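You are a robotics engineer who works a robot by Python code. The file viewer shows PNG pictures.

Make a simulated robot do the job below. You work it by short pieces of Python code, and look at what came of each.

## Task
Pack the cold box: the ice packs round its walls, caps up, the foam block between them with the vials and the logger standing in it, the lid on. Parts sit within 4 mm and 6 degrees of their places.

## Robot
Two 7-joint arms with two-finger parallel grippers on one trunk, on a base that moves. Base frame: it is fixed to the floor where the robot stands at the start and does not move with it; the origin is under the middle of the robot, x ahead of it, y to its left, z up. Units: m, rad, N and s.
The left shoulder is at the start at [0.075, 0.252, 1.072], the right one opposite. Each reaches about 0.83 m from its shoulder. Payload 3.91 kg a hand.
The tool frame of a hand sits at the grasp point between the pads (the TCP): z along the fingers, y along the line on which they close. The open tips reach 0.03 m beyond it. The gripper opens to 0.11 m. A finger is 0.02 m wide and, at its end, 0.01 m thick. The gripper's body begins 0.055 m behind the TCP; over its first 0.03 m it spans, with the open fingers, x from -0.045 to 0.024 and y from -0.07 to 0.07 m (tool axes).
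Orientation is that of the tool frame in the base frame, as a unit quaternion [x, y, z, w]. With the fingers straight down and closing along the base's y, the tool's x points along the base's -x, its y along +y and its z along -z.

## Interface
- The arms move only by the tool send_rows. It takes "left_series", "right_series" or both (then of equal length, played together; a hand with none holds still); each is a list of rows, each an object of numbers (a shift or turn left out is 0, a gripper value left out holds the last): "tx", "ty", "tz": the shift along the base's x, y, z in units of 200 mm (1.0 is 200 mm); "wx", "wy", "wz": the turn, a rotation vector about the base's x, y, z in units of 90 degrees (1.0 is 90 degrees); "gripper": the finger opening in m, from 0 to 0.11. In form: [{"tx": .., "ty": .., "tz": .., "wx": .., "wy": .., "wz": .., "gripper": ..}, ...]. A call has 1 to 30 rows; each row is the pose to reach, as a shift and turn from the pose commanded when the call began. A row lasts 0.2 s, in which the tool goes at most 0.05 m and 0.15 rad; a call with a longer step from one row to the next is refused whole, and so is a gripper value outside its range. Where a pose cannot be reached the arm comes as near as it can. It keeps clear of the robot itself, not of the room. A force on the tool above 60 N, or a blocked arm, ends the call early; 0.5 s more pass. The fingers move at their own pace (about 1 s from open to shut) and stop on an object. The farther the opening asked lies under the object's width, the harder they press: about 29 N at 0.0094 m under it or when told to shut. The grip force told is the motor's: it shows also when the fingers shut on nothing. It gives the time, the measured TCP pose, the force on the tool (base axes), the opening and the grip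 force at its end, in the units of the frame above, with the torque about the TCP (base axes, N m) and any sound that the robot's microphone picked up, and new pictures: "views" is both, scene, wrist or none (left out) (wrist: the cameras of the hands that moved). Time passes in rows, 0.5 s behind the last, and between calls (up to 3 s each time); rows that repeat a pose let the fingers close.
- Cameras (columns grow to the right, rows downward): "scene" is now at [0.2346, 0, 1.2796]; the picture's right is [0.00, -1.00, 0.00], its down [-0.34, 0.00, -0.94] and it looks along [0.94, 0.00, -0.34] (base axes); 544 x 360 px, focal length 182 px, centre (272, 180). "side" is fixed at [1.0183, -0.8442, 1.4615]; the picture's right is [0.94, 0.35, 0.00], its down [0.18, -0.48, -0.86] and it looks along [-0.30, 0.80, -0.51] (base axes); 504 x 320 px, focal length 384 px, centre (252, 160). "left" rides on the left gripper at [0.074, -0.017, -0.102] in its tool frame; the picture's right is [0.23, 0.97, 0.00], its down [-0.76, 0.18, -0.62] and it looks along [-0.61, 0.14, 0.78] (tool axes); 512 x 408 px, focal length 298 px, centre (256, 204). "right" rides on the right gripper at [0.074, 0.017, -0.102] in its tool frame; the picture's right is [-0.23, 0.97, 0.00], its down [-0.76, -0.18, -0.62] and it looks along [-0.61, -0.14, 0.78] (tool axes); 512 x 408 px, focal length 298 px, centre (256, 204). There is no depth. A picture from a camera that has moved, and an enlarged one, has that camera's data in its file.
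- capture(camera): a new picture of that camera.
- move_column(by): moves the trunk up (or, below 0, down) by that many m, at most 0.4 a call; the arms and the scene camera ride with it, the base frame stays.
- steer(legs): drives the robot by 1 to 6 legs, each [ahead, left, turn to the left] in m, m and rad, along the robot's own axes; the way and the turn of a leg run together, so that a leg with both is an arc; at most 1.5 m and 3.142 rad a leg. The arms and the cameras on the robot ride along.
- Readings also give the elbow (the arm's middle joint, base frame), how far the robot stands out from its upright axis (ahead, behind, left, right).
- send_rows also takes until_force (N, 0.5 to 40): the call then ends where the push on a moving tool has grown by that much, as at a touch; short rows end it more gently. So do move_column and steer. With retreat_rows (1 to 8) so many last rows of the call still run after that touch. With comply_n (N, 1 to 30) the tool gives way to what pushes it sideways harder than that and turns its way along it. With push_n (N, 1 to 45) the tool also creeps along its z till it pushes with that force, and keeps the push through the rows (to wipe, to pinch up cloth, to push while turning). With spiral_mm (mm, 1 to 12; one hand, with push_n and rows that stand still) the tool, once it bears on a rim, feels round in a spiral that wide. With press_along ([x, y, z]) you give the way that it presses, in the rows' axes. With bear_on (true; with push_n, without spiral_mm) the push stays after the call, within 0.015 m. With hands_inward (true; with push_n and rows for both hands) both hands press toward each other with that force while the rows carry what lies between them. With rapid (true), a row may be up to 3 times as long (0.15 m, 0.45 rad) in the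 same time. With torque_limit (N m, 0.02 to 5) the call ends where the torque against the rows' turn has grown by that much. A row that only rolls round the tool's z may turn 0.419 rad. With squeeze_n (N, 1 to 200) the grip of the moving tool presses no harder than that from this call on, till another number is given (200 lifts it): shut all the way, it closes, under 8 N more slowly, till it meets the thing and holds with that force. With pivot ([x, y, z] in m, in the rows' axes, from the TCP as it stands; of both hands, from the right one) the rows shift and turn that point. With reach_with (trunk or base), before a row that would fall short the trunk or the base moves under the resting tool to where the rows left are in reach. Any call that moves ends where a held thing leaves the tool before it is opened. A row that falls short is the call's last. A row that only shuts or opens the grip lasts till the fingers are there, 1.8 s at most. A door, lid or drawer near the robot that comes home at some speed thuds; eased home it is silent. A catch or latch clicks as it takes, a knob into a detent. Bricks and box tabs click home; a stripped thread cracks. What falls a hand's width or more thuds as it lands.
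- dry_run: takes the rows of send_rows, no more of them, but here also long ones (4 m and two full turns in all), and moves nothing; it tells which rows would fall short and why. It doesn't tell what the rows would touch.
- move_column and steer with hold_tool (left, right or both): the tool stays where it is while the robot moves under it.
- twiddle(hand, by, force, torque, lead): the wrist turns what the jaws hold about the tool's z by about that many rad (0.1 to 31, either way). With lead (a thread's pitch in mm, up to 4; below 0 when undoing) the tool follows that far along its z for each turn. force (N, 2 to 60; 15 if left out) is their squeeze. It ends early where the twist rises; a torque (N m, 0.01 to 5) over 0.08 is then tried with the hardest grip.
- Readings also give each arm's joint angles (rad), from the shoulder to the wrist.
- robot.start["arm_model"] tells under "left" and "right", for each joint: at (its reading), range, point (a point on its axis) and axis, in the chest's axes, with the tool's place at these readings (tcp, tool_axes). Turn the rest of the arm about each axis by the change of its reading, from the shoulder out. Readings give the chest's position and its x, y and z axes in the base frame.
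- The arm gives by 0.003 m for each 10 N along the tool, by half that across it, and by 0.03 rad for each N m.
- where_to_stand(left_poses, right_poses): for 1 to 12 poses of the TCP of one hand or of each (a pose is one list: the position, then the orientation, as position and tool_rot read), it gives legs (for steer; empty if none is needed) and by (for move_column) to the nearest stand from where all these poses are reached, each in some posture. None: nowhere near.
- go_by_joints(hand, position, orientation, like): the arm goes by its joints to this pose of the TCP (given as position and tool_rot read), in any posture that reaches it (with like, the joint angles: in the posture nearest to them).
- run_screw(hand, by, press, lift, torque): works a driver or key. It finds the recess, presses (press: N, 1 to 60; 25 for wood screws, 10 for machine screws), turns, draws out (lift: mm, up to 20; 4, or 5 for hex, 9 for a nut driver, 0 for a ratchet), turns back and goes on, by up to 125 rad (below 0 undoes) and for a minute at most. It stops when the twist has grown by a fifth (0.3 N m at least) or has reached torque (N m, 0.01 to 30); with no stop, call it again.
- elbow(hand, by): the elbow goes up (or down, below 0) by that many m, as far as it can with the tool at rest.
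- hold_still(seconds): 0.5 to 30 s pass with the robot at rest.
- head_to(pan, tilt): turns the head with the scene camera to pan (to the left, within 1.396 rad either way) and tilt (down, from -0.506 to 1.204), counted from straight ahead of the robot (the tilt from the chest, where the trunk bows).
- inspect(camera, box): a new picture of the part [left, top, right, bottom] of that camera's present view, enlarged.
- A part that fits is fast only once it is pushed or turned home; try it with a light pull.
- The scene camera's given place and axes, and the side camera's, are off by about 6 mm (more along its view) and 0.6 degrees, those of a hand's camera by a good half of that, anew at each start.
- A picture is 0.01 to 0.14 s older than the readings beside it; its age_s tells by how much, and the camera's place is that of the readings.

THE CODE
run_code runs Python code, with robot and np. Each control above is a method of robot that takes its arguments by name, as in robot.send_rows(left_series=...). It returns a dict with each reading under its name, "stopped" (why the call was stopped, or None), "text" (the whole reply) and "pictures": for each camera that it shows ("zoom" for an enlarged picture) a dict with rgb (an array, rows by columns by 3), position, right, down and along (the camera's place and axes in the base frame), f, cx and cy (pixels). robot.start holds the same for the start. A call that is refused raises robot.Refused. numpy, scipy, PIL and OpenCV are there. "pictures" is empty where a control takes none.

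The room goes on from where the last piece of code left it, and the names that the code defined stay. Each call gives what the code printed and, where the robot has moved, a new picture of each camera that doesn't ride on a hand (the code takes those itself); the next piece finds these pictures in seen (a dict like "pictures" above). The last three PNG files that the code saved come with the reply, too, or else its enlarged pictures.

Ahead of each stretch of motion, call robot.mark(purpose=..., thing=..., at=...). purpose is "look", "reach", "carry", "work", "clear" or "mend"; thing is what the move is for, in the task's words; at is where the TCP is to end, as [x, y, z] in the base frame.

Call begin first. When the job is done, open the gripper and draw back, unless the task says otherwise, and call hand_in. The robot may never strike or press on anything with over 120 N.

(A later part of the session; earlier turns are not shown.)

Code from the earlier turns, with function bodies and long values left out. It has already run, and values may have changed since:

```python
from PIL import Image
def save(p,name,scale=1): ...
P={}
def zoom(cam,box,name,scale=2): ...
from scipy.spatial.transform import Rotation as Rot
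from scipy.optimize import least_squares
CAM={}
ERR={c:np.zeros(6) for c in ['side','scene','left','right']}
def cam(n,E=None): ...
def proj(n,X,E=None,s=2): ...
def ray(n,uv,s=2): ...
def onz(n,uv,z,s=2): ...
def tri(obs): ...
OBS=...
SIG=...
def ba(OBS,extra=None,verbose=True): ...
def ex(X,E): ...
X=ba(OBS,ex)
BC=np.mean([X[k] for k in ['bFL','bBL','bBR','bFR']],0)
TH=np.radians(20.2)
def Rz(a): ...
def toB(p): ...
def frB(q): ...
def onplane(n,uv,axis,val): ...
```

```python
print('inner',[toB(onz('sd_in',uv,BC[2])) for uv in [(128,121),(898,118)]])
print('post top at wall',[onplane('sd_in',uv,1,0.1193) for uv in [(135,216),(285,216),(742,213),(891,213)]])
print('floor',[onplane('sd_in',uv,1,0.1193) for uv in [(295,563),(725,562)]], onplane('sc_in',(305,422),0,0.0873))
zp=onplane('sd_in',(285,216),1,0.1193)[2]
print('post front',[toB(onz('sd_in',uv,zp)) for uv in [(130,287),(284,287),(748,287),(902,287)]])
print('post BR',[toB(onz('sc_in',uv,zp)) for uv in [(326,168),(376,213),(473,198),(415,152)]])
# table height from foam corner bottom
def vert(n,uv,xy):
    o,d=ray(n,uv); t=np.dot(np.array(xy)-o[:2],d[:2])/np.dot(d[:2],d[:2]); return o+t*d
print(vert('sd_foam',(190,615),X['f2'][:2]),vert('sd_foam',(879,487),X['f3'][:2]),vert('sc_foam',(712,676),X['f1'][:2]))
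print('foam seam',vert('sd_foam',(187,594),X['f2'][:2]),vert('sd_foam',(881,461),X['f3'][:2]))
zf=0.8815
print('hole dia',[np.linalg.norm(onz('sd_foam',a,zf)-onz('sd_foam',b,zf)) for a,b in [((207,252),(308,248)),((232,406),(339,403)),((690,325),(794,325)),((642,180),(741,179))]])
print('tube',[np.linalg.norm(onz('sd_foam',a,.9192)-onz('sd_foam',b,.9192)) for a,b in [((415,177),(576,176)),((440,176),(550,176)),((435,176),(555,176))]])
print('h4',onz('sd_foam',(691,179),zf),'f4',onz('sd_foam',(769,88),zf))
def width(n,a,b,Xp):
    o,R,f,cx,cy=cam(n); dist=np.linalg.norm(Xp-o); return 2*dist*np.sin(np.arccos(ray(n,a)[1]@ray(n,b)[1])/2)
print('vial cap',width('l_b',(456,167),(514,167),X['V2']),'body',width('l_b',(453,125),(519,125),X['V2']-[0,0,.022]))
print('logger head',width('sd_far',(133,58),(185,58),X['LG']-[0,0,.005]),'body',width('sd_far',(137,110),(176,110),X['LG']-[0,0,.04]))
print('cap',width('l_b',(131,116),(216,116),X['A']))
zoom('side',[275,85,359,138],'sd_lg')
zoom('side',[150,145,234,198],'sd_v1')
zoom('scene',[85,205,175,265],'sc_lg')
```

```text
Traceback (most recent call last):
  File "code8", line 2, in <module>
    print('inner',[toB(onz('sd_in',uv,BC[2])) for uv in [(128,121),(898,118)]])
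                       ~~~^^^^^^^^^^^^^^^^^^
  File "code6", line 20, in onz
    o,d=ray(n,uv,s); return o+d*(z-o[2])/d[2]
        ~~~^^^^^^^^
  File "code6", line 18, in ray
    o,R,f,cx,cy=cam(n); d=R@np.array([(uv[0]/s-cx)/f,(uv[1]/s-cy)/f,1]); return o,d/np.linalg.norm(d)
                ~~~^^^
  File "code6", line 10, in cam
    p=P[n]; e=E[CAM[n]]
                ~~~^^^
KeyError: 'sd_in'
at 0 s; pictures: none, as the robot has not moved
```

```python
def zoom(c,box,name,scale=2,sv=True):
    r=robot.inspect(camera=c,box=[int(b) for b in box]); z=r['pictures']['zoom']; P[name]=z; CAM[name]=c
    if sv: save(z,name+'.png',scale)
    return z
def cap(c,name,sv=True):
    z=robot.capture(camera=c)['pictures'][c]; P[name]=z; CAM[name]=c
    if sv: save(z,name+'.png',2)
    return z
CAM.update(sd_in='side',sc_in='scene',sc_in2='scene')
print('inner',[toB(onz('sd_in',uv,BC[2])) for uv in [(128,121),(898,118)]])
print('post top at wall',[onplane('sd_in',uv,1,0.1193) for uv in [(135,216),(285,216),(742,213),(891,213)]])
print('floor',[onplane('sd_in',uv,1,0.1193) for uv in [(295,563),(725,562)]], onplane('sc_in',(305,422),0,0.0873))
zp=onplane('sd_in',(285,216),1,0.1193)[2]
print('post front',[toB(onz('sd_in',uv,zp)) for uv in [(130,287),(284,287),(748,287),(902,287)]])
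print('post BR',[toB(onz('sc_in',uv,zp)) for uv in [(326,168),(376,213),(473,198),(415,152)]])
def vert(n,uv,xy):
    o,d=ray(n,uv); t=np.dot(np.array(xy)-o[:2],d[:2])/np.dot(d[:2],d[:2]); return o+t*d
print(vert('sd_foam',(190,615),X['f2'][:2]),vert('sd_foam',(879,487),X['f3'][:2]),vert('sc_foam',(712,676),X['f1'][:2]))
print('foam seam',vert('sd_foam',(187,594),X['f2'][:2]),vert('sd_foam',(881,461),X['f3'][:2]))
zf=0.8815
print('hole dia',[np.linalg.norm(onz('sd_foam',a,zf)-onz('sd_foam',b,zf)) for a,b in [((207,252),(308,248)),((232,406),(339,403)),((690,325),(794,325)),((642,180),(741,179))]])
print('tube',[np.linalg.norm(onz('sd_foam',a,.9192)-onz('sd_foam',b,.9192)) for a,b in [((415,177),(576,176)),((440,176),(550,176)),((435,176),(555,176))]])
print('h4',onz('sd_foam',(691,179),zf),'f4',onz('sd_foam',(769,88),zf))
def width(n,a,b,Xp):
    o,R,f,cx,cy=cam(n); dist=np.linalg.norm(Xp-o); return 2*dist*np.sin(np.arccos(ray(n,a)[1]@ray(n,b)[1])/2)
print('vial cap',width('l_b',(456,167),(514,167),X['V2']),'body',width('l_b',(453,125),(519,125),X['V2']-[0,0,.022]))
print('logger head',width('sd_far',(133,58),(185,58),X['LG']-[0,0,.005]),'body',width('sd_far',(137,110),(176,110),X['LG']-[0,0,.04]))
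print('cap',width('l_b',(131,116),(216,116),X['A']))
zoom('side',[275,85,359,138],'sd_lg')
zoom('side',[150,145,234,198],'sd_v1')
zoom('scene',[85,205,175,265],'sc_lg');
```

```text
inner [array([-0.0875,  0.1189,  0.9916]), array([0.0872, 0.1196, 0.9916])]
post top at wall [array([-0.0867,  0.1193,  0.9671]), array([-0.0522,  0.1193,  0.967 ]), array([0.0527, 0.1193, 0.9676]), array([0.0868, 0.1193, 0.9675])]
floor [array([-0.0513,  0.1193,  0.8731]), array([0.052 , 0.1193, 0.8732])] [ 0.0873 -0.0854  0.8729]
post front [array([-0.0861,  0.0854,  0.967 ]), array([-0.0517,  0.0852,  0.967 ]), array([0.0518, 0.0848, 0.967 ]), array([0.0862, 0.0847, 0.967 ])]
post BR [array([ 0.087 , -0.0866,  0.967 ]), array([ 0.0539, -0.0856,  0.967 ]), array([ 0.0527, -0.1194,  0.967 ]), array([ 0.0877, -0.1198,  0.967 ])]
[ 0.7819 -0.4422  0.8482] [ 0.9213 -0.3531  0.8483] [ 0.7266 -0.3578  0.8493]
foam seam [ 0.7817 -0.4423  0.8556] [ 0.9213 -0.3531  0.8576]
hole dia [0.02483990052567071, 0.02492708646342189, 0.02492325143185284, 0.025041027338256087]
tube [0.03810725239539848, 0.026043409145031563, 0.02841099185160088]
h4 [ 0.8577 -0.305   0.8815] f4 [ 0.867  -0.2674  0.8815]
vial cap 0.020553304591704697 body 0.02425167124782276
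logger head 0.03060706222894674 body 0.023236312988148215
cap 0.024447888075467366
at 0 s; pictures: sd_lg.png, sd_v1.png, sc_lg.png
```

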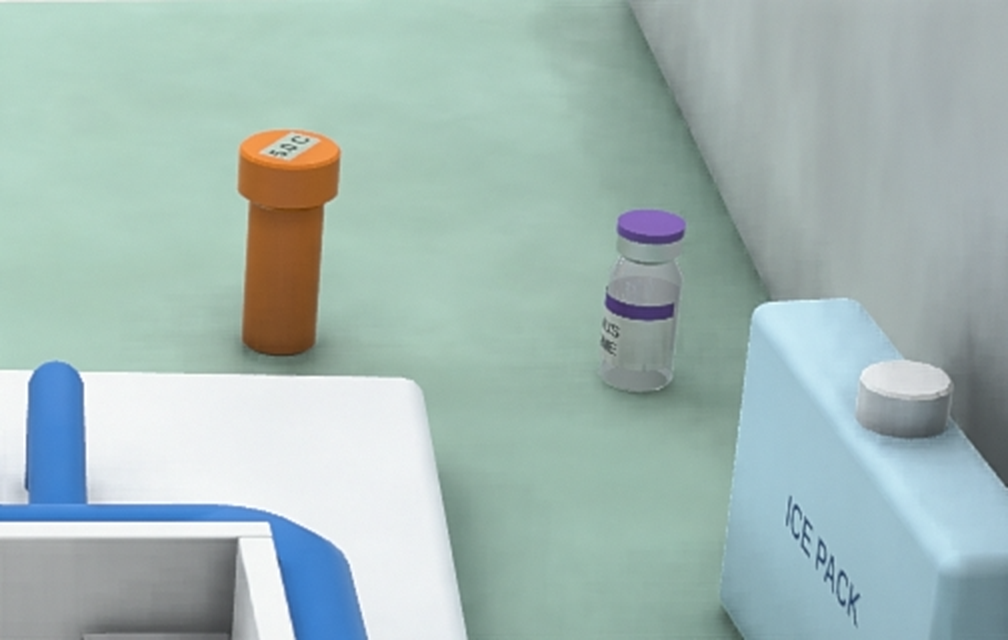

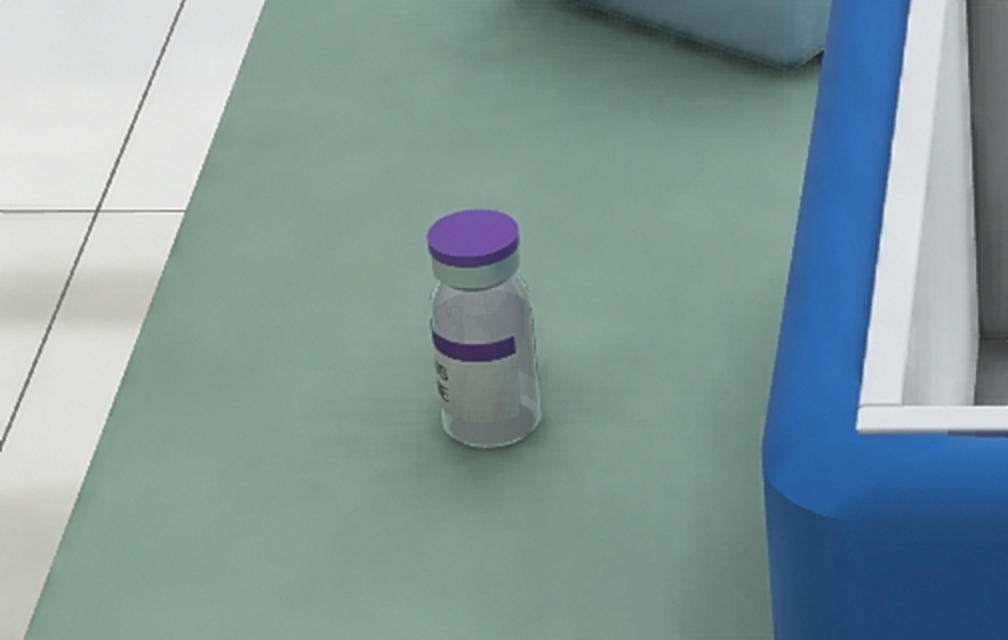

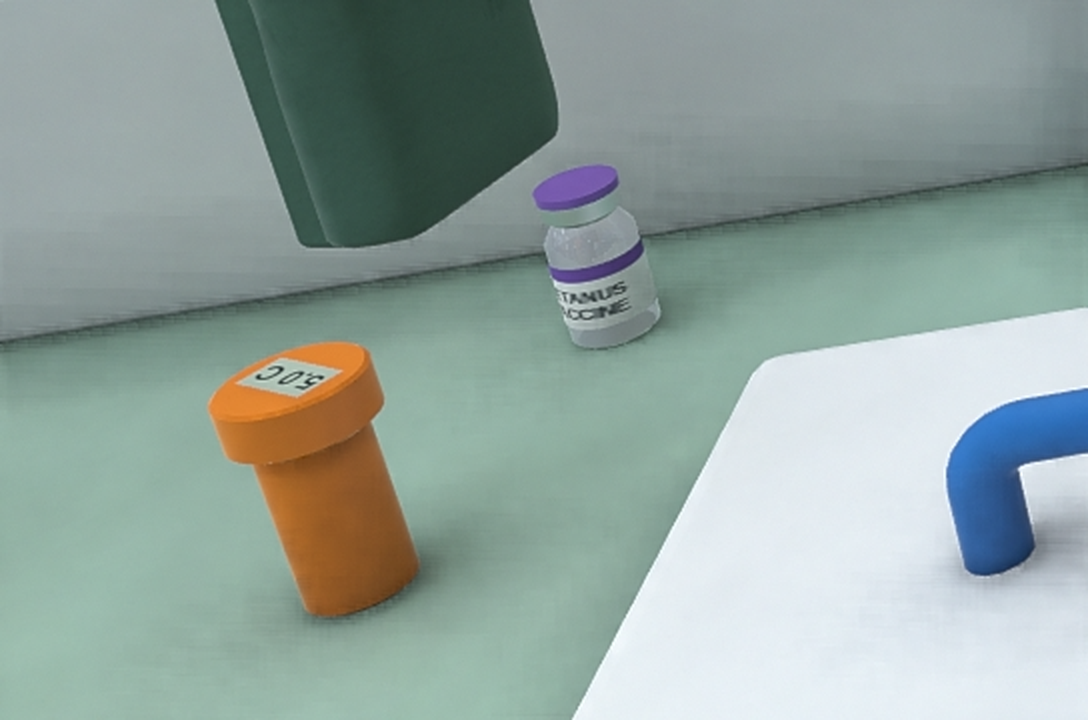

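```python
ZT=0.8483
print('wall',[toB(onz(n,uv,ZT)) for n,uv in [('sd_lg',(630,0)),('sd_lg',(765,295)),('sd_near',(533,0)),('sd_near',(835,635)),('sc_lg',(0,345)),('sc_lg',(1085,166))]])
print('edge',[toB(onz(n,uv,ZT)) for n,uv in [('sd_v1',(265,0)),('sd_v1',(25,635)),('s_right',(812,0)),('s_right',(135,445)),('s_scene',(938,552))]])
print('robot',toB([0,0,0]))
print('V4',onz('sd_near',(554,100),0.9003)); X['V4']=onz('sd_near',(554,100),0.9003); print(toB(X['V4']))
uw=toB(onz('sd_lg',(765,295),ZT))[0]
print('wall top',onplane('s_scene',(600,252),0,uw),onplane('s_scene',(684,252),0,uw))
from PIL import ImageDraw
def boxlines(c,yaw,L,W,z0,z1):
    R=Rz(yaw); pts=[np.r_[c[:2],0]+R@np.array([a*L/2,b*W/2,z]) for z in (z0,z1) for a,b in [(-1,-1),(1,-1),(1,1),(-1,1)]]
    return [(pts[i],pts[j]) for i,j in [(0,1),(1,2),(2,3),(3,0),(4,5),(5,6),(6,7),(7,4),(0,4),(1,5),(2,6),(3,7)]]
def circ(c,r,z,N=24):
    p=[np.array([c[0]+r*np.cos(t),c[1]+r*np.sin(t),z]) for t in np.linspace(0,2*np.pi,N+1)]; return list(zip(p[:-1],p[1:]))
def overlay(n,lines,out=None,col=(255,0,0)):
    im=Image.fromarray(np.asarray(P[n]['rgb']).astype(np.uint8)); im=im.resize((im.width*2,im.height*2),Image.LANCZOS); d=ImageDraw.Draw(im)
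    o,R,_,_,_=cam(n)
    for a,b in lines:
        if ((a-o)@R)[2]<0.01 or ((b-o)@R)[2]<0.01: continue
        d.line([tuple(proj(n,a)-.5),tuple(proj(n,b)-.5)],fill=col,width=1)
    im.save((out or n+'_o')+'.png')
def yaw2(n,a,b,z):
    d=onz(n,b,z)-onz(n,a,z); return round(np.degrees(np.arctan2(d[1],d[0])),2)
zt=0.941
print('A',yaw2('l_a',(882,222),(792,572),zt),yaw2('r_a',(802,185),(706,450),zt),yaw2('sc_front',(274,510),(436,270),zt))
print('B',yaw2('sc_lid',(582,103),(840,58),zt),yaw2('sd_far',(464,128),(569,260),zt))
print('C',yaw2('sd_far',(472,334),(622,425),zt),yaw2('sc_in2',(103,181),(290,104),zt))
print('D',yaw2('sd_near',(413,103),(515,440),zt),yaw2('sc_in',(465,59),(805,17),zt))
```

```text
wall [array([0.3127, 0.8656, 0.8483]), array([0.311 , 0.5855, 0.8483]), array([ 0.3143, -0.0283,  0.8483]), array([ 0.3139, -0.3665,  0.8483]), array([0.3122, 0.6996, 0.8483]), array([0.3124, 0.3952, 0.8483])]
edge [array([-0.2956,  0.2968,  0.8483]), array([-0.2954,  0.004 ,  0.8483]), array([-0.2987,  0.3275,  0.8483]), array([-0.302 , -0.4108,  0.8483]), array([-0.2945, -0.4153,  0.8483])]
robot [-0.6888  0.3229  0.    ]
V4 [ 1.0712 -0.1207  0.9003]
[ 0.2748 -0.1603  0.9003]
wall top [ 0.311  -0.1836  1.222 ] [ 0.311  -0.4234  1.2182]
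A -11.07 -10.98 -11.27
B -63.82 -63.39
C -40.13 -40.38
D -72.48 -73.01
at 0 s; pictures: none, as the robot has not moved
```

```python
zoom('side',[0,0,252,160],'sd_rob1')
zoom('side',[0,140,284,320],'sd_rob2')
save(P['s_scene'],'s_scene.png',2)
```

```text
at 0 s; pictures: sd_rob1.png, sd_rob2.png, s_scene.png
```

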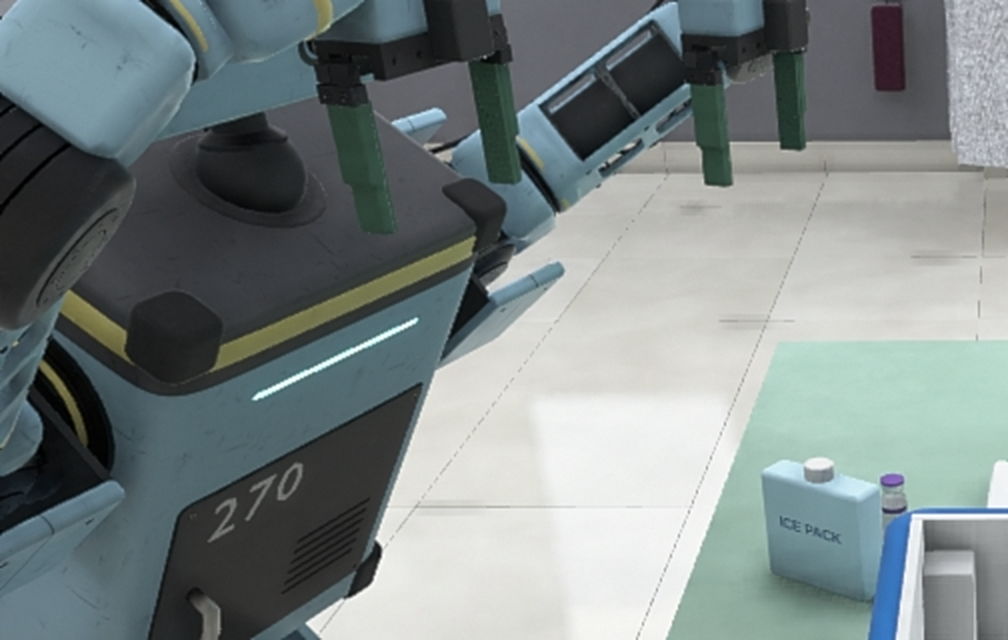

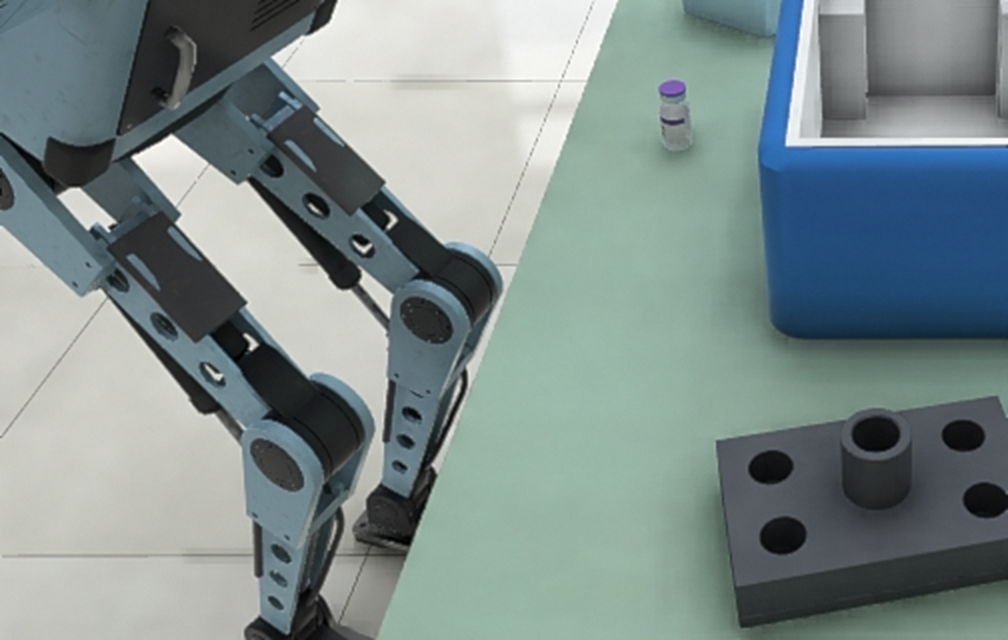

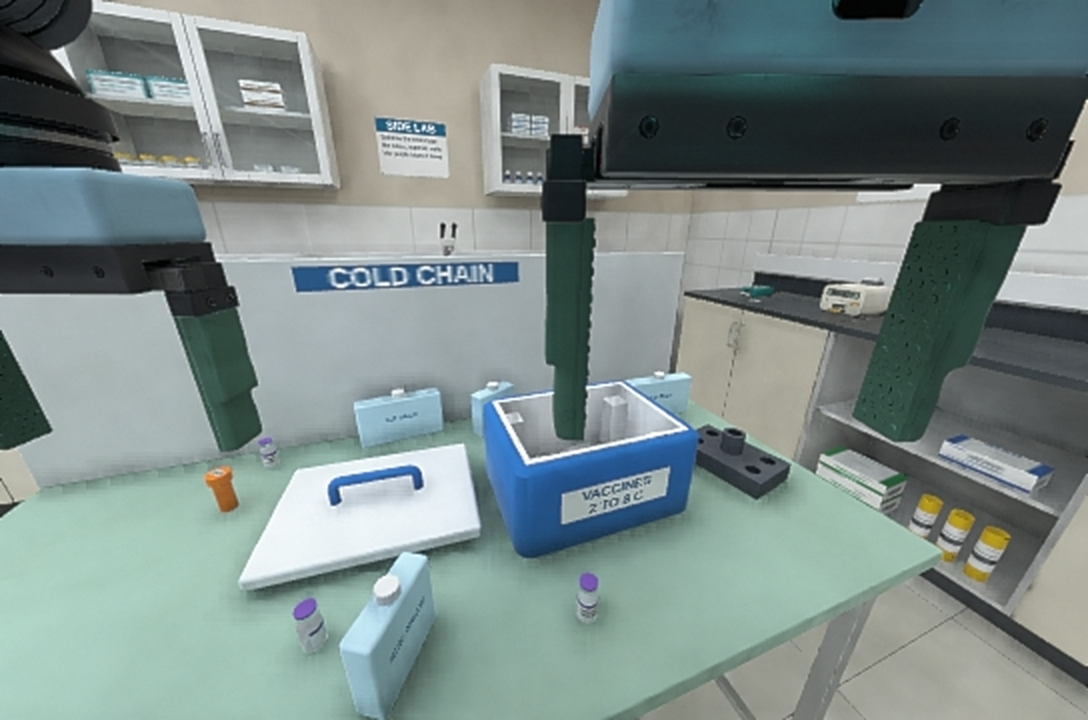

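```python
S={k:v for k,v in robot.start.items() if k!='pictures'}
def pose(h,s=None):
    s=S if s is None else s
    return np.array(s[h+'_position'],float),Rot.from_quat(s[h+'_tool_rot']).as_matrix()
def fingerlines(h,s=None):
    s=S if s is None else s
    p,R=pose(h,s); w=s[h+'_opening']/2; L=[]
    for sg in (-1,1):
        c=[p+R@np.array([x,sg*y,0.03]) for x,y in [(-.01,w),(.01,w),(.01,w+.01),(-.01,w+.01)]]
        L+=[(c[i],c[(i+1)%4]) for i in range(4)]+[(c[i],c[i]-0.03*R[:,2]) for i in range(2)]
    return L
zoom('side',[70,0,210,89],'sd_f',sv=False); overlay('sd_f',fingerlines('left')+fingerlines('right'))
overlay('s_scene',fingerlines('left')+fingerlines('right'))
overlay('s_left',fingerlines('left'))
```

```text
at 0 s; pictures: sd_f_o.png, s_scene_o.png, s_left_o.png
```

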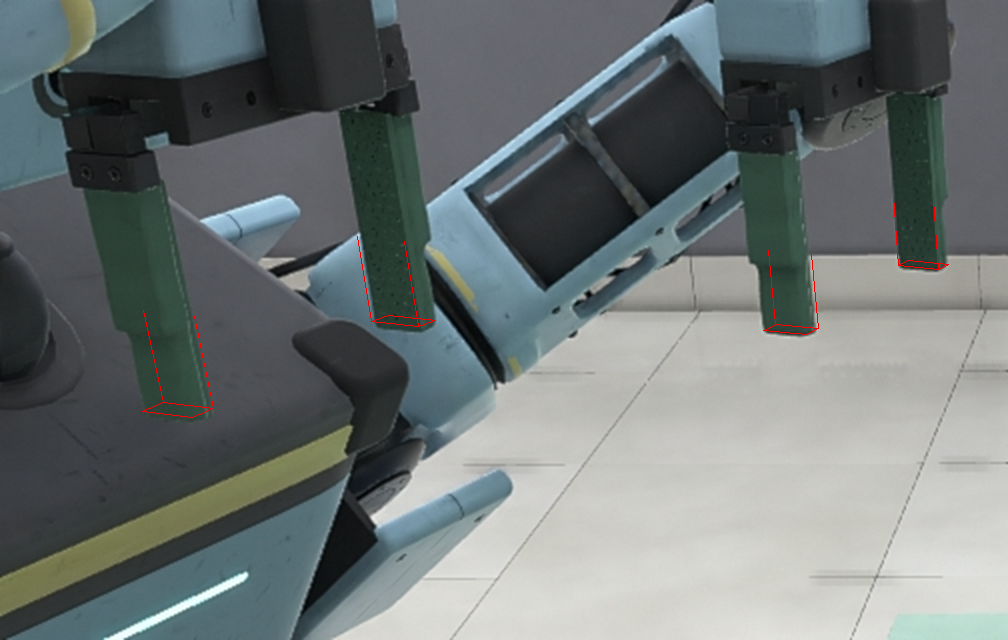

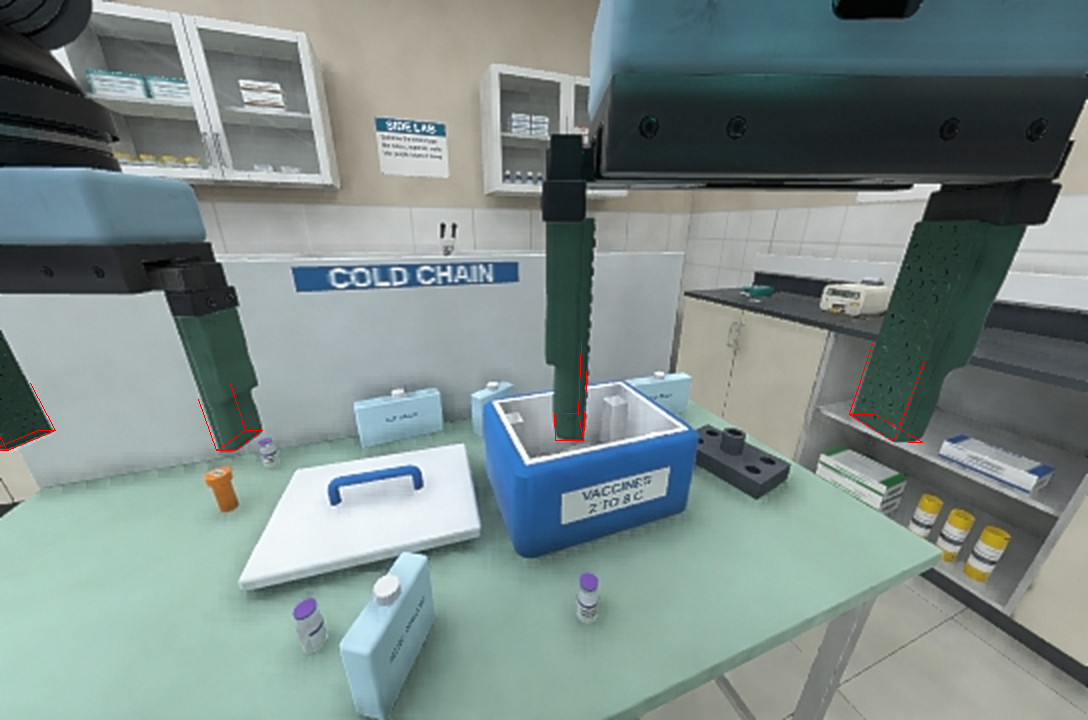

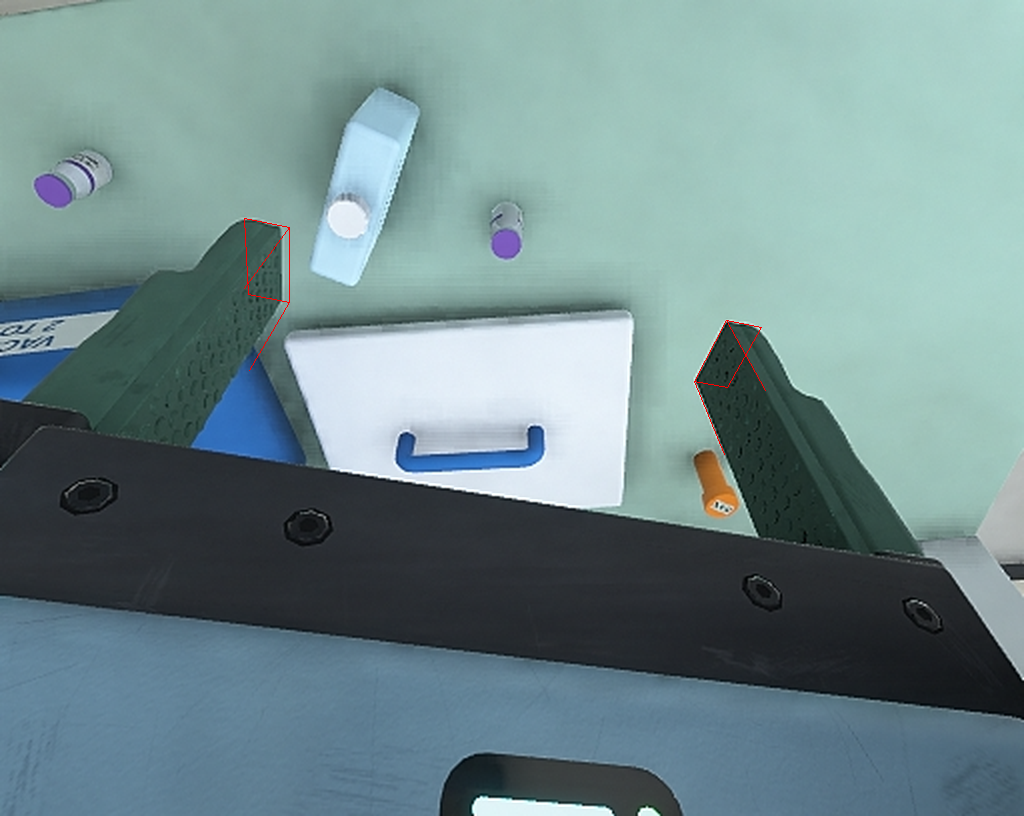

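```python
R0=np.diag([-1.,1,-1])
def ori(psi,tau=0,roll=0):
    "psi: heading of the hand in the box frame (deg); tau: fingers lean forward; roll: lean sideways (fingers toward hand's left)"
    return Rz(TH+np.radians(psi))@Rot.from_rotvec([np.radians(roll),0,0]).as_matrix()@Rot.from_rotvec([0,-np.radians(tau),0]).as_matrix()@R0
def pq(p,R): return [float(x) for x in np.r_[p,Rot.from_matrix(R).as_quat()]]
def tcp_at(pt,R,d=0.025): return np.array(pt)-d*R[:,2]
hl=tri([('sc_lid',(513,432)),('l_b',(543,538))]); hr=tri([('sc_lid',(785,383)),('l_b',(290,552))])
print('handle feet',hl,hr,toB(hl),toB(hr),np.linalg.norm(hl-hr))
def g(pt,psi,tau): 
    R=ori(psi,tau); return pq(tcp_at(pt,R),R)
dz=np.array([0,0,-.006])
LP=[g(X['A']+dz,-121.3,12),g(frB([0,-.102,.973]),-90,12),g(frB([0,-.102,1.11]),-90,12),g(X['B']+dz,6.2,22),g(frB([.07,0,1.11]),0,22),g(X['V2']+dz,-30,0),g(X['V3']+dz,0,15),g(X['LG']+dz,0,0),g(frB([0,0,1.05]),-90,0)]
RP=[g(X['C']+dz,29.6,22),g(frB([0,.102,1.11]),90,22),g(X['D']+dz,-2.9,0),g(frB([-.07,0,1.11]),0,0),g(X['V4']+dz,0,20),g(X['tube']+dz,0,0),g(frB([0,0,1.1]),77,0)]
for lp,rp in [(LP,RP),(LP,RP+[g(X['V1']+dz,90,0)])]:
    r=robot.where_to_stand(left_poses=lp,right_poses=rp); print(r['text'])
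print('wanted',frB([-.48,.1,0]))
for uv,y in [((372,430),-.11),((500,285),.11)]:
    o,d=ray('sd_rob2',uv); print('knee',o+d*(y-o[1])/d[1])
o,d=ray('sd_rob2',(193,50)); print('belly handle',o+d*(-.08-o[1])/d[1])
o,d=ray('sd_rob1',(345,295)); print('chest edge',o+d*(0-o[1])/d[1])
```

```text
handle feet [0.686  0.3165 0.8785] [0.7228 0.2015 0.8773] [0.0643 0.3831 0.8785] [0.0591 0.2624 0.8773] 0.12078511103697638
legs: None
by: None
legs: None
by: None
wanted [ 0.273  -0.1371  0.    ]
knee [ 0.1887 -0.11    0.4618]
knee [0.1898 0.11   0.4747]
belly handle [ 0.0686 -0.08    0.8569]
chest edge [0.1933 0.     1.1046]
at 0 s; pictures: scene, side
```

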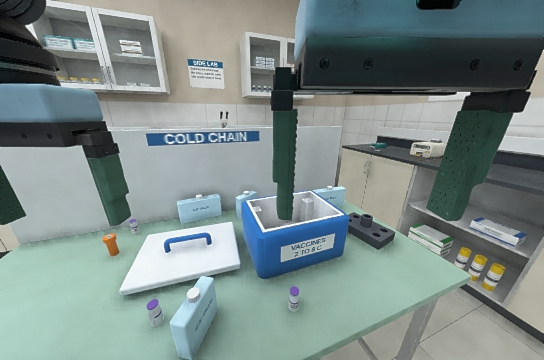

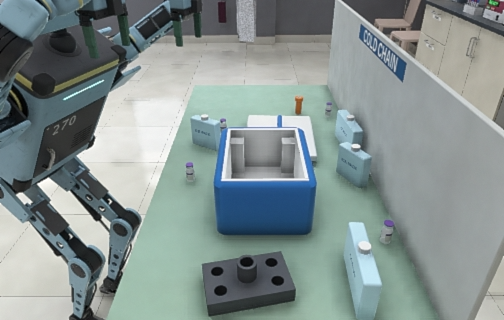

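```python
AM=robot.start['arm_model']
def rv(a,t):
    K=np.array([[0,-a[2],a[1]],[a[2],0,-a[0]],[-a[1],a[0],0]]); return np.eye(3)+np.sin(t)*K+(1-np.cos(t))*K@K
AMn={h:dict(at=np.array(m['at']),pt=np.array(m['point']),ax=np.array(m['axis'])/np.linalg.norm(m['axis'],axis=1)[:,None],rg=np.array(m['range']),tcp=np.array(m['tcp']),T=np.array(m['tool_axes']).T) for h,m in AM.items()}
def fk(h,q):
    m=AMn[h]; R=np.eye(3); t=np.zeros(3); pts=[];axs=[]
    for i in range(7):
        pts.append(R@m['pt'][i]+t); axs.append(R@m['ax'][i])
        Ri=rv(m['ax'][i],q[i]-m['at'][i]); t=t+R@(m['pt'][i]-Ri@m['pt'][i]); R=R@Ri
    return R@m['tcp']+t,R@m['T'],np.array(pts),np.array(axs)
Cp=np.array(S['chest position']); CR=np.array(S['chest axes']).T
p,R,pts,_=fk('left',S['left_joint angles']); print(Cp+CR@p,CR@R,Cp+CR@pts[3])
def ik(h,p,R,q0,it=60):
    q=np.array(q0,float); rg=AMn[h]['rg']
    for _ in range(it):
        pp,RR,pts,axs=fk(h,q); e=np.r_[p-pp,0.3*Rot.from_matrix(R@RR.T).as_rotvec()]
        if np.linalg.norm(e)<3e-4: break
        J=np.r_[np.cross(axs,pp-pts).T,0.3*axs.T]
        dq=J.T@np.linalg.solve(J@J.T+1e-4*np.eye(6),e)
        lock=((q<=rg[:,0]+1e-6)&(dq<0))|((q>=rg[:,1]-1e-6)&(dq>0))
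        if lock.any(): J[:,lock]=0; dq=J.T@np.linalg.solve(J@J.T+1e-4*np.eye(6),e)
        dq*=min(1,0.4/np.abs(dq).max()); q=np.clip(q+dq,rg[:,0],rg[:,1])
    return q,np.linalg.norm(e)
def chest_at(u,v,hd=0):
    Rb=Rz(TH+np.radians(hd)); return frB([u,v,0])+Rb@Cp, Rb@CR
rng=np.random.default_rng(0)
def test(h,poses,ch):
    for ps in poses:
        p=ch[1].T@(np.array(ps[:3])-ch[0]); R=ch[1].T@Rot.from_quat(ps[3:]).as_matrix()
        w=p-0.19*R[:,2]; d=np.linalg.norm(w-AMn[h]['pt'][1])
        q,e=ik(h,p,R,AMn[h]['at'])
        print(h,toB(ps[:3]),'dist %.3f err %.4f'%(d,e),np.round(q,2),toB(ch[0]+ch[1]@fk(h,q)[2][3]))
ch=chest_at(-.47,.1); test('left',LP,ch); test('right',RP+[g(X['V1']+dz,90,0)],ch)
for lp,rp in [(LP[3:5],None),(None,RP[:2]),(None,RP[2:4]),(None,RP),(LP,None),(LP[:5],RP[:4])]:
    kw={}
    if lp: kw['left_poses']=lp
    if rp: kw['right_poses']=rp
    r=robot.where_to_stand(**kw); print(r['text'].replace('\n',' '))
```

```text
[0.4109 0.2281 1.1926] [[-0.9999 -0.0021  0.0006]
 [-0.0021  1.      0.0011]
 [-0.0006  0.0011 -0.9999]] [0.2753 0.4633 1.2361]
left [-0.1778  0.2979  0.9728] dist 0.253 err 0.0022 [ 2.18  1.06 -1.25  2.51  2.02 -1.59 -0.61] [-0.2075  0.6279  1.0918]
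left [ 0.     -0.0968  0.9975] dist 0.579 err 0.0001 [ 2.33 -0.27 -1.48  1.09  1.77 -1.49 -0.2 ] [-0.0888  0.2351  1.1394]
left [ 0.     -0.0968  1.1345] dist 0.620 err 0.0000 [ 2.58 -0.39 -1.33  0.72  1.89 -1.72 -0.35] [-0.1306  0.1991  1.2084]
left [0.2695 0.2852 0.9717] dist 0.603 err 0.0000 [ 2.28  0.31 -1.65  0.9   1.46 -1.35  0.72] [-0.0721  0.4235  1.1218]
left [ 0.0606 -0.      1.1332] dist 0.572 err 0.0001 [ 2.71 -0.12 -1.62  1.13  1.78 -1.59  1.25] [-0.1213  0.2823  1.2511]
left [-0.1301  0.3806  0.9192] dist 0.269 err 0.0000 [ 2.31  1.25 -1.63  2.47  1.71 -1.6   0.69] [-0.264   0.6585  1.0954]
left [0.2512 0.5222 0.9184] dist 0.621 err 0.0000 [ 2.18  0.62 -1.6   0.71  1.57 -1.35  0.09] [-0.1064  0.52    1.0884]
left [0.1468 0.5504 0.9332] dist 0.579 err 0.0002 [ 2.26  0.87 -1.65  1.09  1.64 -1.63  0.22] [-0.1592  0.587   1.1021]
left [0.    0.    1.075] dist 0.563 err 0.0000 [ 2.47 -0.11 -1.41  1.2   1.85 -1.8  -0.2 ] [-0.0881  0.2854  1.1872]
right [0.2442 0.089  0.9716] dist 0.617 err 0.0000 [ 2.2   0.02 -1.42  0.75 -1.71  1.35 -2.92] [-0.0626 -0.1283  1.1014]
right [-0.      0.0926  1.1332] dist 0.492 err 0.1614 [ 2.06  0.23 -0.73  1.65 -1.42  2.01 -3.  ] [-0.0651 -0.2077  1.0735]
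right [ 0.182  -0.288   0.9734] dist 0.599 err 0.0000 [ 2.22  0.67 -1.43  0.93 -1.63  1.77 -2.83] [-0.1169 -0.3355  1.1029]
right [-0.07   0.     1.135] dist 0.439 err 0.0000 [ 2.58  0.49 -1.32  1.83 -1.03  1.89 -1.66] [-0.1227 -0.2835  1.215 ]
right [ 0.2663 -0.1603  0.9178] dist 0.596 err 0.0003 [ 2.12  0.47 -1.47  0.95 -1.79  1.34 -2.65] [-0.0842 -0.276   1.0738]
right [-0.0379 -0.2951  0.9382] dist 0.388 err 0.0002 [ 2.12  1.33 -1.39  2.03 -1.49  1.73 -2.44] [-0.2878 -0.4688  1.077 ]
right [0.    0.    1.125] dist 0.488 err 0.0315 [ 2.38  0.41 -1.17  1.71 -1.25  2.01 -3.  ] [-0.0923 -0.2599  1.165 ]
right [-0.2037  0.0889  0.9194] dist 0.310 err 0.0000 [ 2.11  0.18 -1.43  2.33 -1.48  1.68 -2.56] [-0.0618 -0.1826  1.0723]
legs: [[0.3, -0.075, 0.0]] by: 0.0
legs: [[0.3, 0.075, 0.0], [0.0, 0.0, 0.262]] by: 0.0
legs: [[0.375, -0.15, 0.0], [0.0, 0.0, 0.262]] by: 0.0
legs: [[0.3, 0.0, 0.0], [0.0, 0.0, 0.524]] by: 0.0
legs: [[0.225, -0.15, 0.0], [0.0, 0.0, -0.524]] by: -0.1
legs: [[0.375, -0.225, 0.0], [0.0, 0.0, 0.524]] by: 0.1
at 0 s; pictures: scene, side
```

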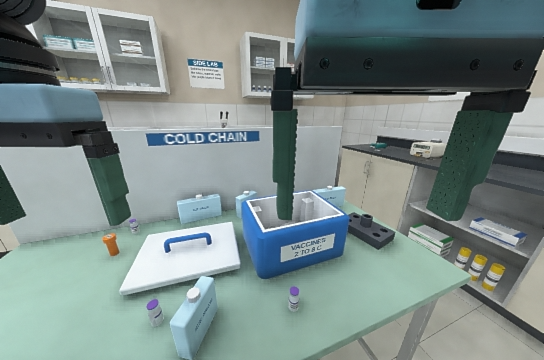

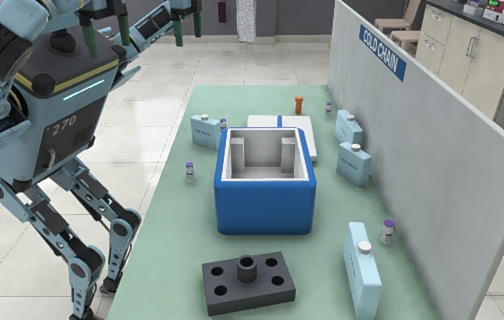

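```python
PK={'A':(-11.1,.100),'B':(-63.6,.166),'C':(-40.25,.100),'D':(-72.7,.166)}
def packlines(c,yaw,L,ztop=0.9544,W=0.031):
    return boxlines(c,np.radians(yaw),L,W,ztop-.106,ztop-.012)+circ(c,.012,ztop)+circ(c,.012,ztop-.012)
allp=sum([packlines(X[k],*PK[k]) for k in PK],[])
overlay('sc_front',allp);overlay('sd_near',allp);overlay('sd_far',allp)
```

```text
at 0 s; pictures: sc_front_o.png, sd_near_o.png, sd_far_o.png
```

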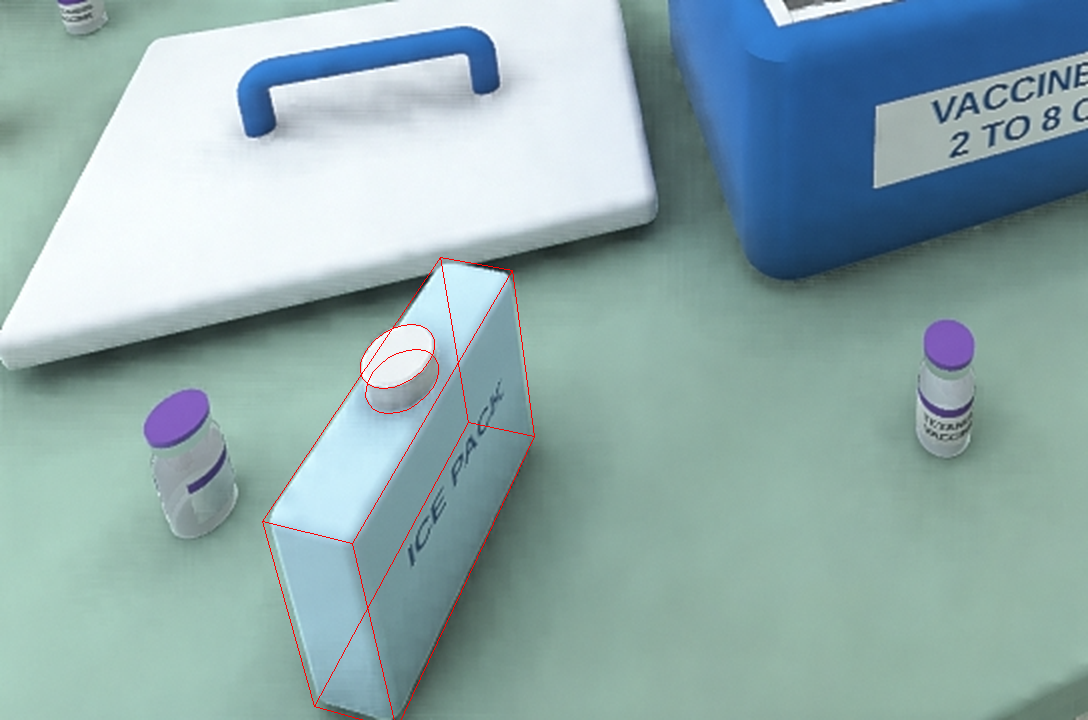

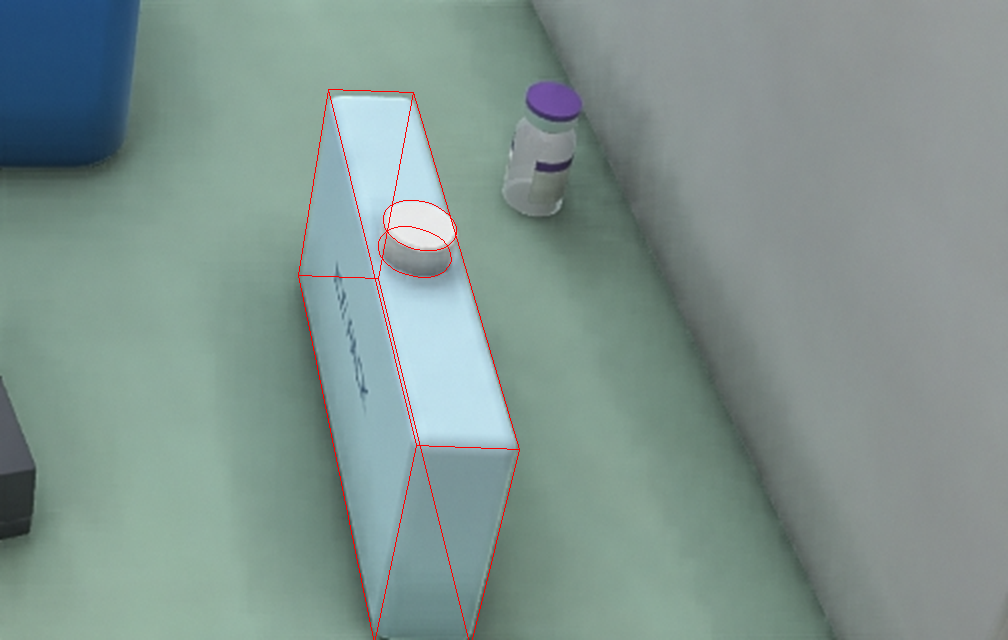

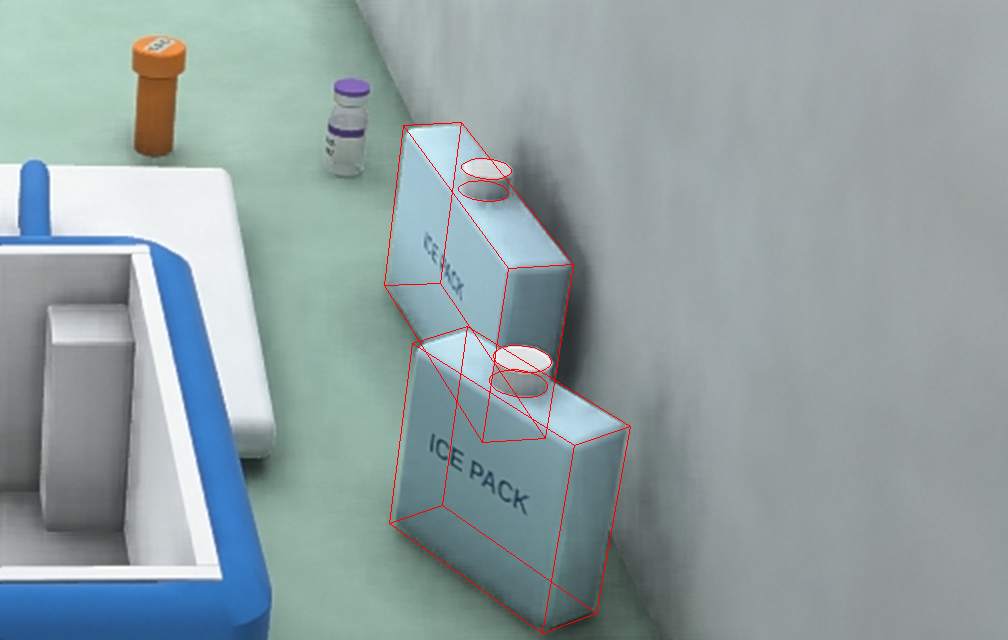

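```python
LOG=[]
def upd(r,show=True):
    for k,v in r.items():
        if k not in('pictures',): S[k]=v
    LOG.append(r['text'])
    if show: print(r['text'])
    return r
def brief(h,r=None):
    p,R=pose(h)
    print(h,'t',S['time'],'stop',S['stopped'],'B',toB(p),'F',S[h+'_force'],'T',S[h+'_wrist_torque'],'open',S[h+'_opening'],S[h+'_finger_force'],'q',S[h+'_joint angles'])
    known=('time','left_','right_','trunk','robot x','stands','chest','head')
    for l in S['text'].split('\n'):
        if not l.startswith(known) or 'mean' in l: print('   ',l)
def dense(p0,R0_,wps,blend):
    Ps=[np.array(p0)]+[np.array(w[0],float) for w in wps]; Rs=[R0_]+[w[1] for w in wps]
    Q=[Rot.from_matrix(R).as_quat() for R in Rs]
    for i in range(1,len(Q)):
        if Q[i]@Q[i-1]<0: Q[i]=-Q[i]
    V=[np.r_[p,q] for p,q in zip(Ps,Q)]; out=[V[0]]; cur=V[0]; T=np.linspace(0,1,60)[1:]
    for i in range(1,len(V)):
        if i<len(V)-1:
            b=wps[i-1][2] if len(wps[i-1])>2 else blend
            l0=np.linalg.norm(Ps[i]-Ps[i-1])+1e-9; l1=np.linalg.norm(Ps[i+1]-Ps[i])+1e-9
            a=V[i]+(V[i-1]-V[i])*min(.5 if i>1 else .9,b/l0); c=V[i]+(V[i+1]-V[i])*min(.5 if i<len(V)-2 else .9,b/l1)
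            out+=[cur+(a-cur)*t for t in T]+[(1-t)**2*a+2*t*(1-t)*V[i]+t*t*c for t in T]; cur=c
        else: out+=[cur+(V[i]-cur)*t for t in T]
    out=np.array(out); out[:,3:]/=np.linalg.norm(out[:,3:],axis=1)[:,None]; return out
def plan(h,wps,v=.04,w=.13,grip=None,blend=.04,n=None,hold=0,gspan=(0,.7),start=None):
    p0,Rs=pose(h) if start is None else start; D=dense(p0,Rs,wps,blend); rr=Rot.from_quat(D[:,3:])
    c=np.maximum(np.linalg.norm(np.diff(D[:,:3],axis=0),axis=1)/v,(rr[1:]*rr[:-1].inv()).magnitude()/w)+1e-9; s=np.r_[0,np.cumsum(c)]
    def prof(N): i=np.arange(N); return np.minimum(1,np.minimum((i+1)/2.5,(N-i)/3.2))
    N=1
    while prof(N).sum()<s[-1]: N+=1
    if n: N=max(N,n)
    ss=np.cumsum(prof(N)); ss*=s[-1]/ss[-1]; rows=[]; g0=S[h+'_opening']
    for i,x in enumerate(ss):
        d=np.array([np.interp(x,s,D[:,k]) for k in range(7)]); t=(d[:3]-p0)/.2; wv=(Rot.from_quat(d[3:])*Rot.from_matrix(Rs).inv()).as_rotvec()/(np.pi/2)
        row=dict(zip(['tx','ty','tz','wx','wy','wz'],map(float,np.r_[t,wv])))
        if grip is not None:
            f=np.clip(((i+1)/N-gspan[0])/(gspan[1]-gspan[0]),0,1)
            if f>0: row['gripper']=float(np.clip(g0+(grip-g0)*f,0,.11))
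        rows.append(row)
    return rows+[dict(rows[-1]) for _ in range(hold)]
def dry(h,wps,**k):
    rows=plan(h,wps,**k); n=len(rows)
    if n>30: rows=[rows[int(round(i))] for i in np.linspace(0,n-1,30)]
    r=robot.dry_run(**{h+'_series':rows}); print('dry',h,n,'rows:',r['text']); return r
def go(h,wps,opts={},**k):
    rows=plan(h,wps,**k); assert len(rows)<=30,len(rows)
    r=upd(robot.send_rows(**{h+'_series':rows},**opts),False); brief(h)
    p,R=pose(h); print('    rows',len(rows),'err mm',np.round((p-wps[-1][0])*1000,1),'deg',np.round(np.degrees(Rot.from_matrix(R@wps[-1][1].T).as_rotvec()),2)); return r
def grip(h,g,**opts):
    r=upd(robot.send_rows(**{h+'_series':[{'gripper':g}]},**opts),False); brief(h); return r
def mark(pu,th,at): robot.mark(purpose=pu,thing=th,at=[round(float(x),4) for x in at])
UP=np.array([0,0,1.])
RA=ori(-11.1-90-20.2); gA=np.r_[X['A'][:2],0.9434+.001+.03]
r=dry('left',[(gA+.08*UP,RA),(gA,RA)],grip=.05); print(r.keys())
```

```text
dry left 17 rows: every row is in reach
dict_keys(['stopped', 'text', 'every row is in reach', 'pictures'])
at 0 s; pictures: scene, side
```

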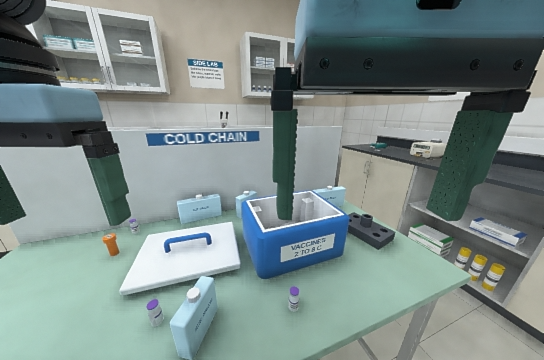

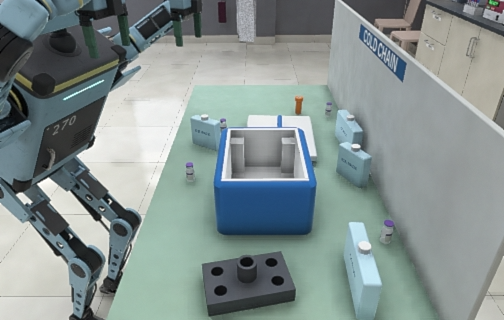

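```python
mark('reach','ice pack',gA)
go('left',[(gA+.08*UP,RA),(gA+.03*UP,RA)],grip=.045)
print(S['text'])
cap('left','l1',sv=False); overlay('l1',allp+fingerlines('left')+circ(X['V1'],.0103,.9003))
zoom('side',[150,75,276,155],'sd1',sv=False); overlay('sd1',allp+fingerlines('left'))
```

```text
left t 3.9 stop None B [-0.1809  0.2915  1.0065] F [-0.1, -0.5, 0.9] T [-0.01, 0.0, -0.02] open 0.0453 0.2 q [2.358, 0.62, -1.499, 1.812, 1.81, -1.723, -0.55]
    left joints allow a turn about the tool's z of: [2.443, -3.665]
    rows 17 err mm [ 0.2 -2.   2.1] deg [-0.07  0.09 -0.02]
time: 3.9
left_position: [0.4875, 0.1459, 1.0065]
left_tool_rot: [0.772, 0.635, -0.001, 0.0]
left_force: [-0.1, -0.5, 0.9]
left_wrist_torque: [-0.01, 0.0, -0.02]
left_opening: 0.0453
left_finger_force: 0.2
left_joint angles: [2.358, 0.62, -1.499, 1.812, 1.81, -1.723, -0.55]
left_elbow: [0.3556, 0.4194, 1.141]
right_position: [0.3573, -0.0691, 1.2334]
right_tool_rot: [0.001, 1.0, 0.0, -0.002]
right_force: [-0.1, -0.4, -0.6]
right_wrist_torque: [0.03, 0.01, 0.01]
right_opening: 0.1101
right_finger_force: 0.0
right_joint angles: [2.772, 0.346, -1.246, 1.614, -0.864, 2.009, -1.602]
right_elbow: [0.3282, -0.3398, 1.2772]
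left joints allow a turn about the tool's z of: [2.443, -3.665]
trunk travel left (down, up): [-0.335, 0.179]
robot x, y, heading: [0.0017, -0.0032, -0.0]
stands out: [0.547, 0.309, 0.486, 0.41]
chest position: [0.0592, 0.0006, 1.0829]
chest axes: [[0.8517, 0.0, -0.5241], [0.0, 1.0, 0.0], [0.5241, 0.0, 0.8517]]
head pan, tilt: [0.0, 0.351]
at 4 s; pictures: scene, side, l1_o.png, sd1_o.png
```

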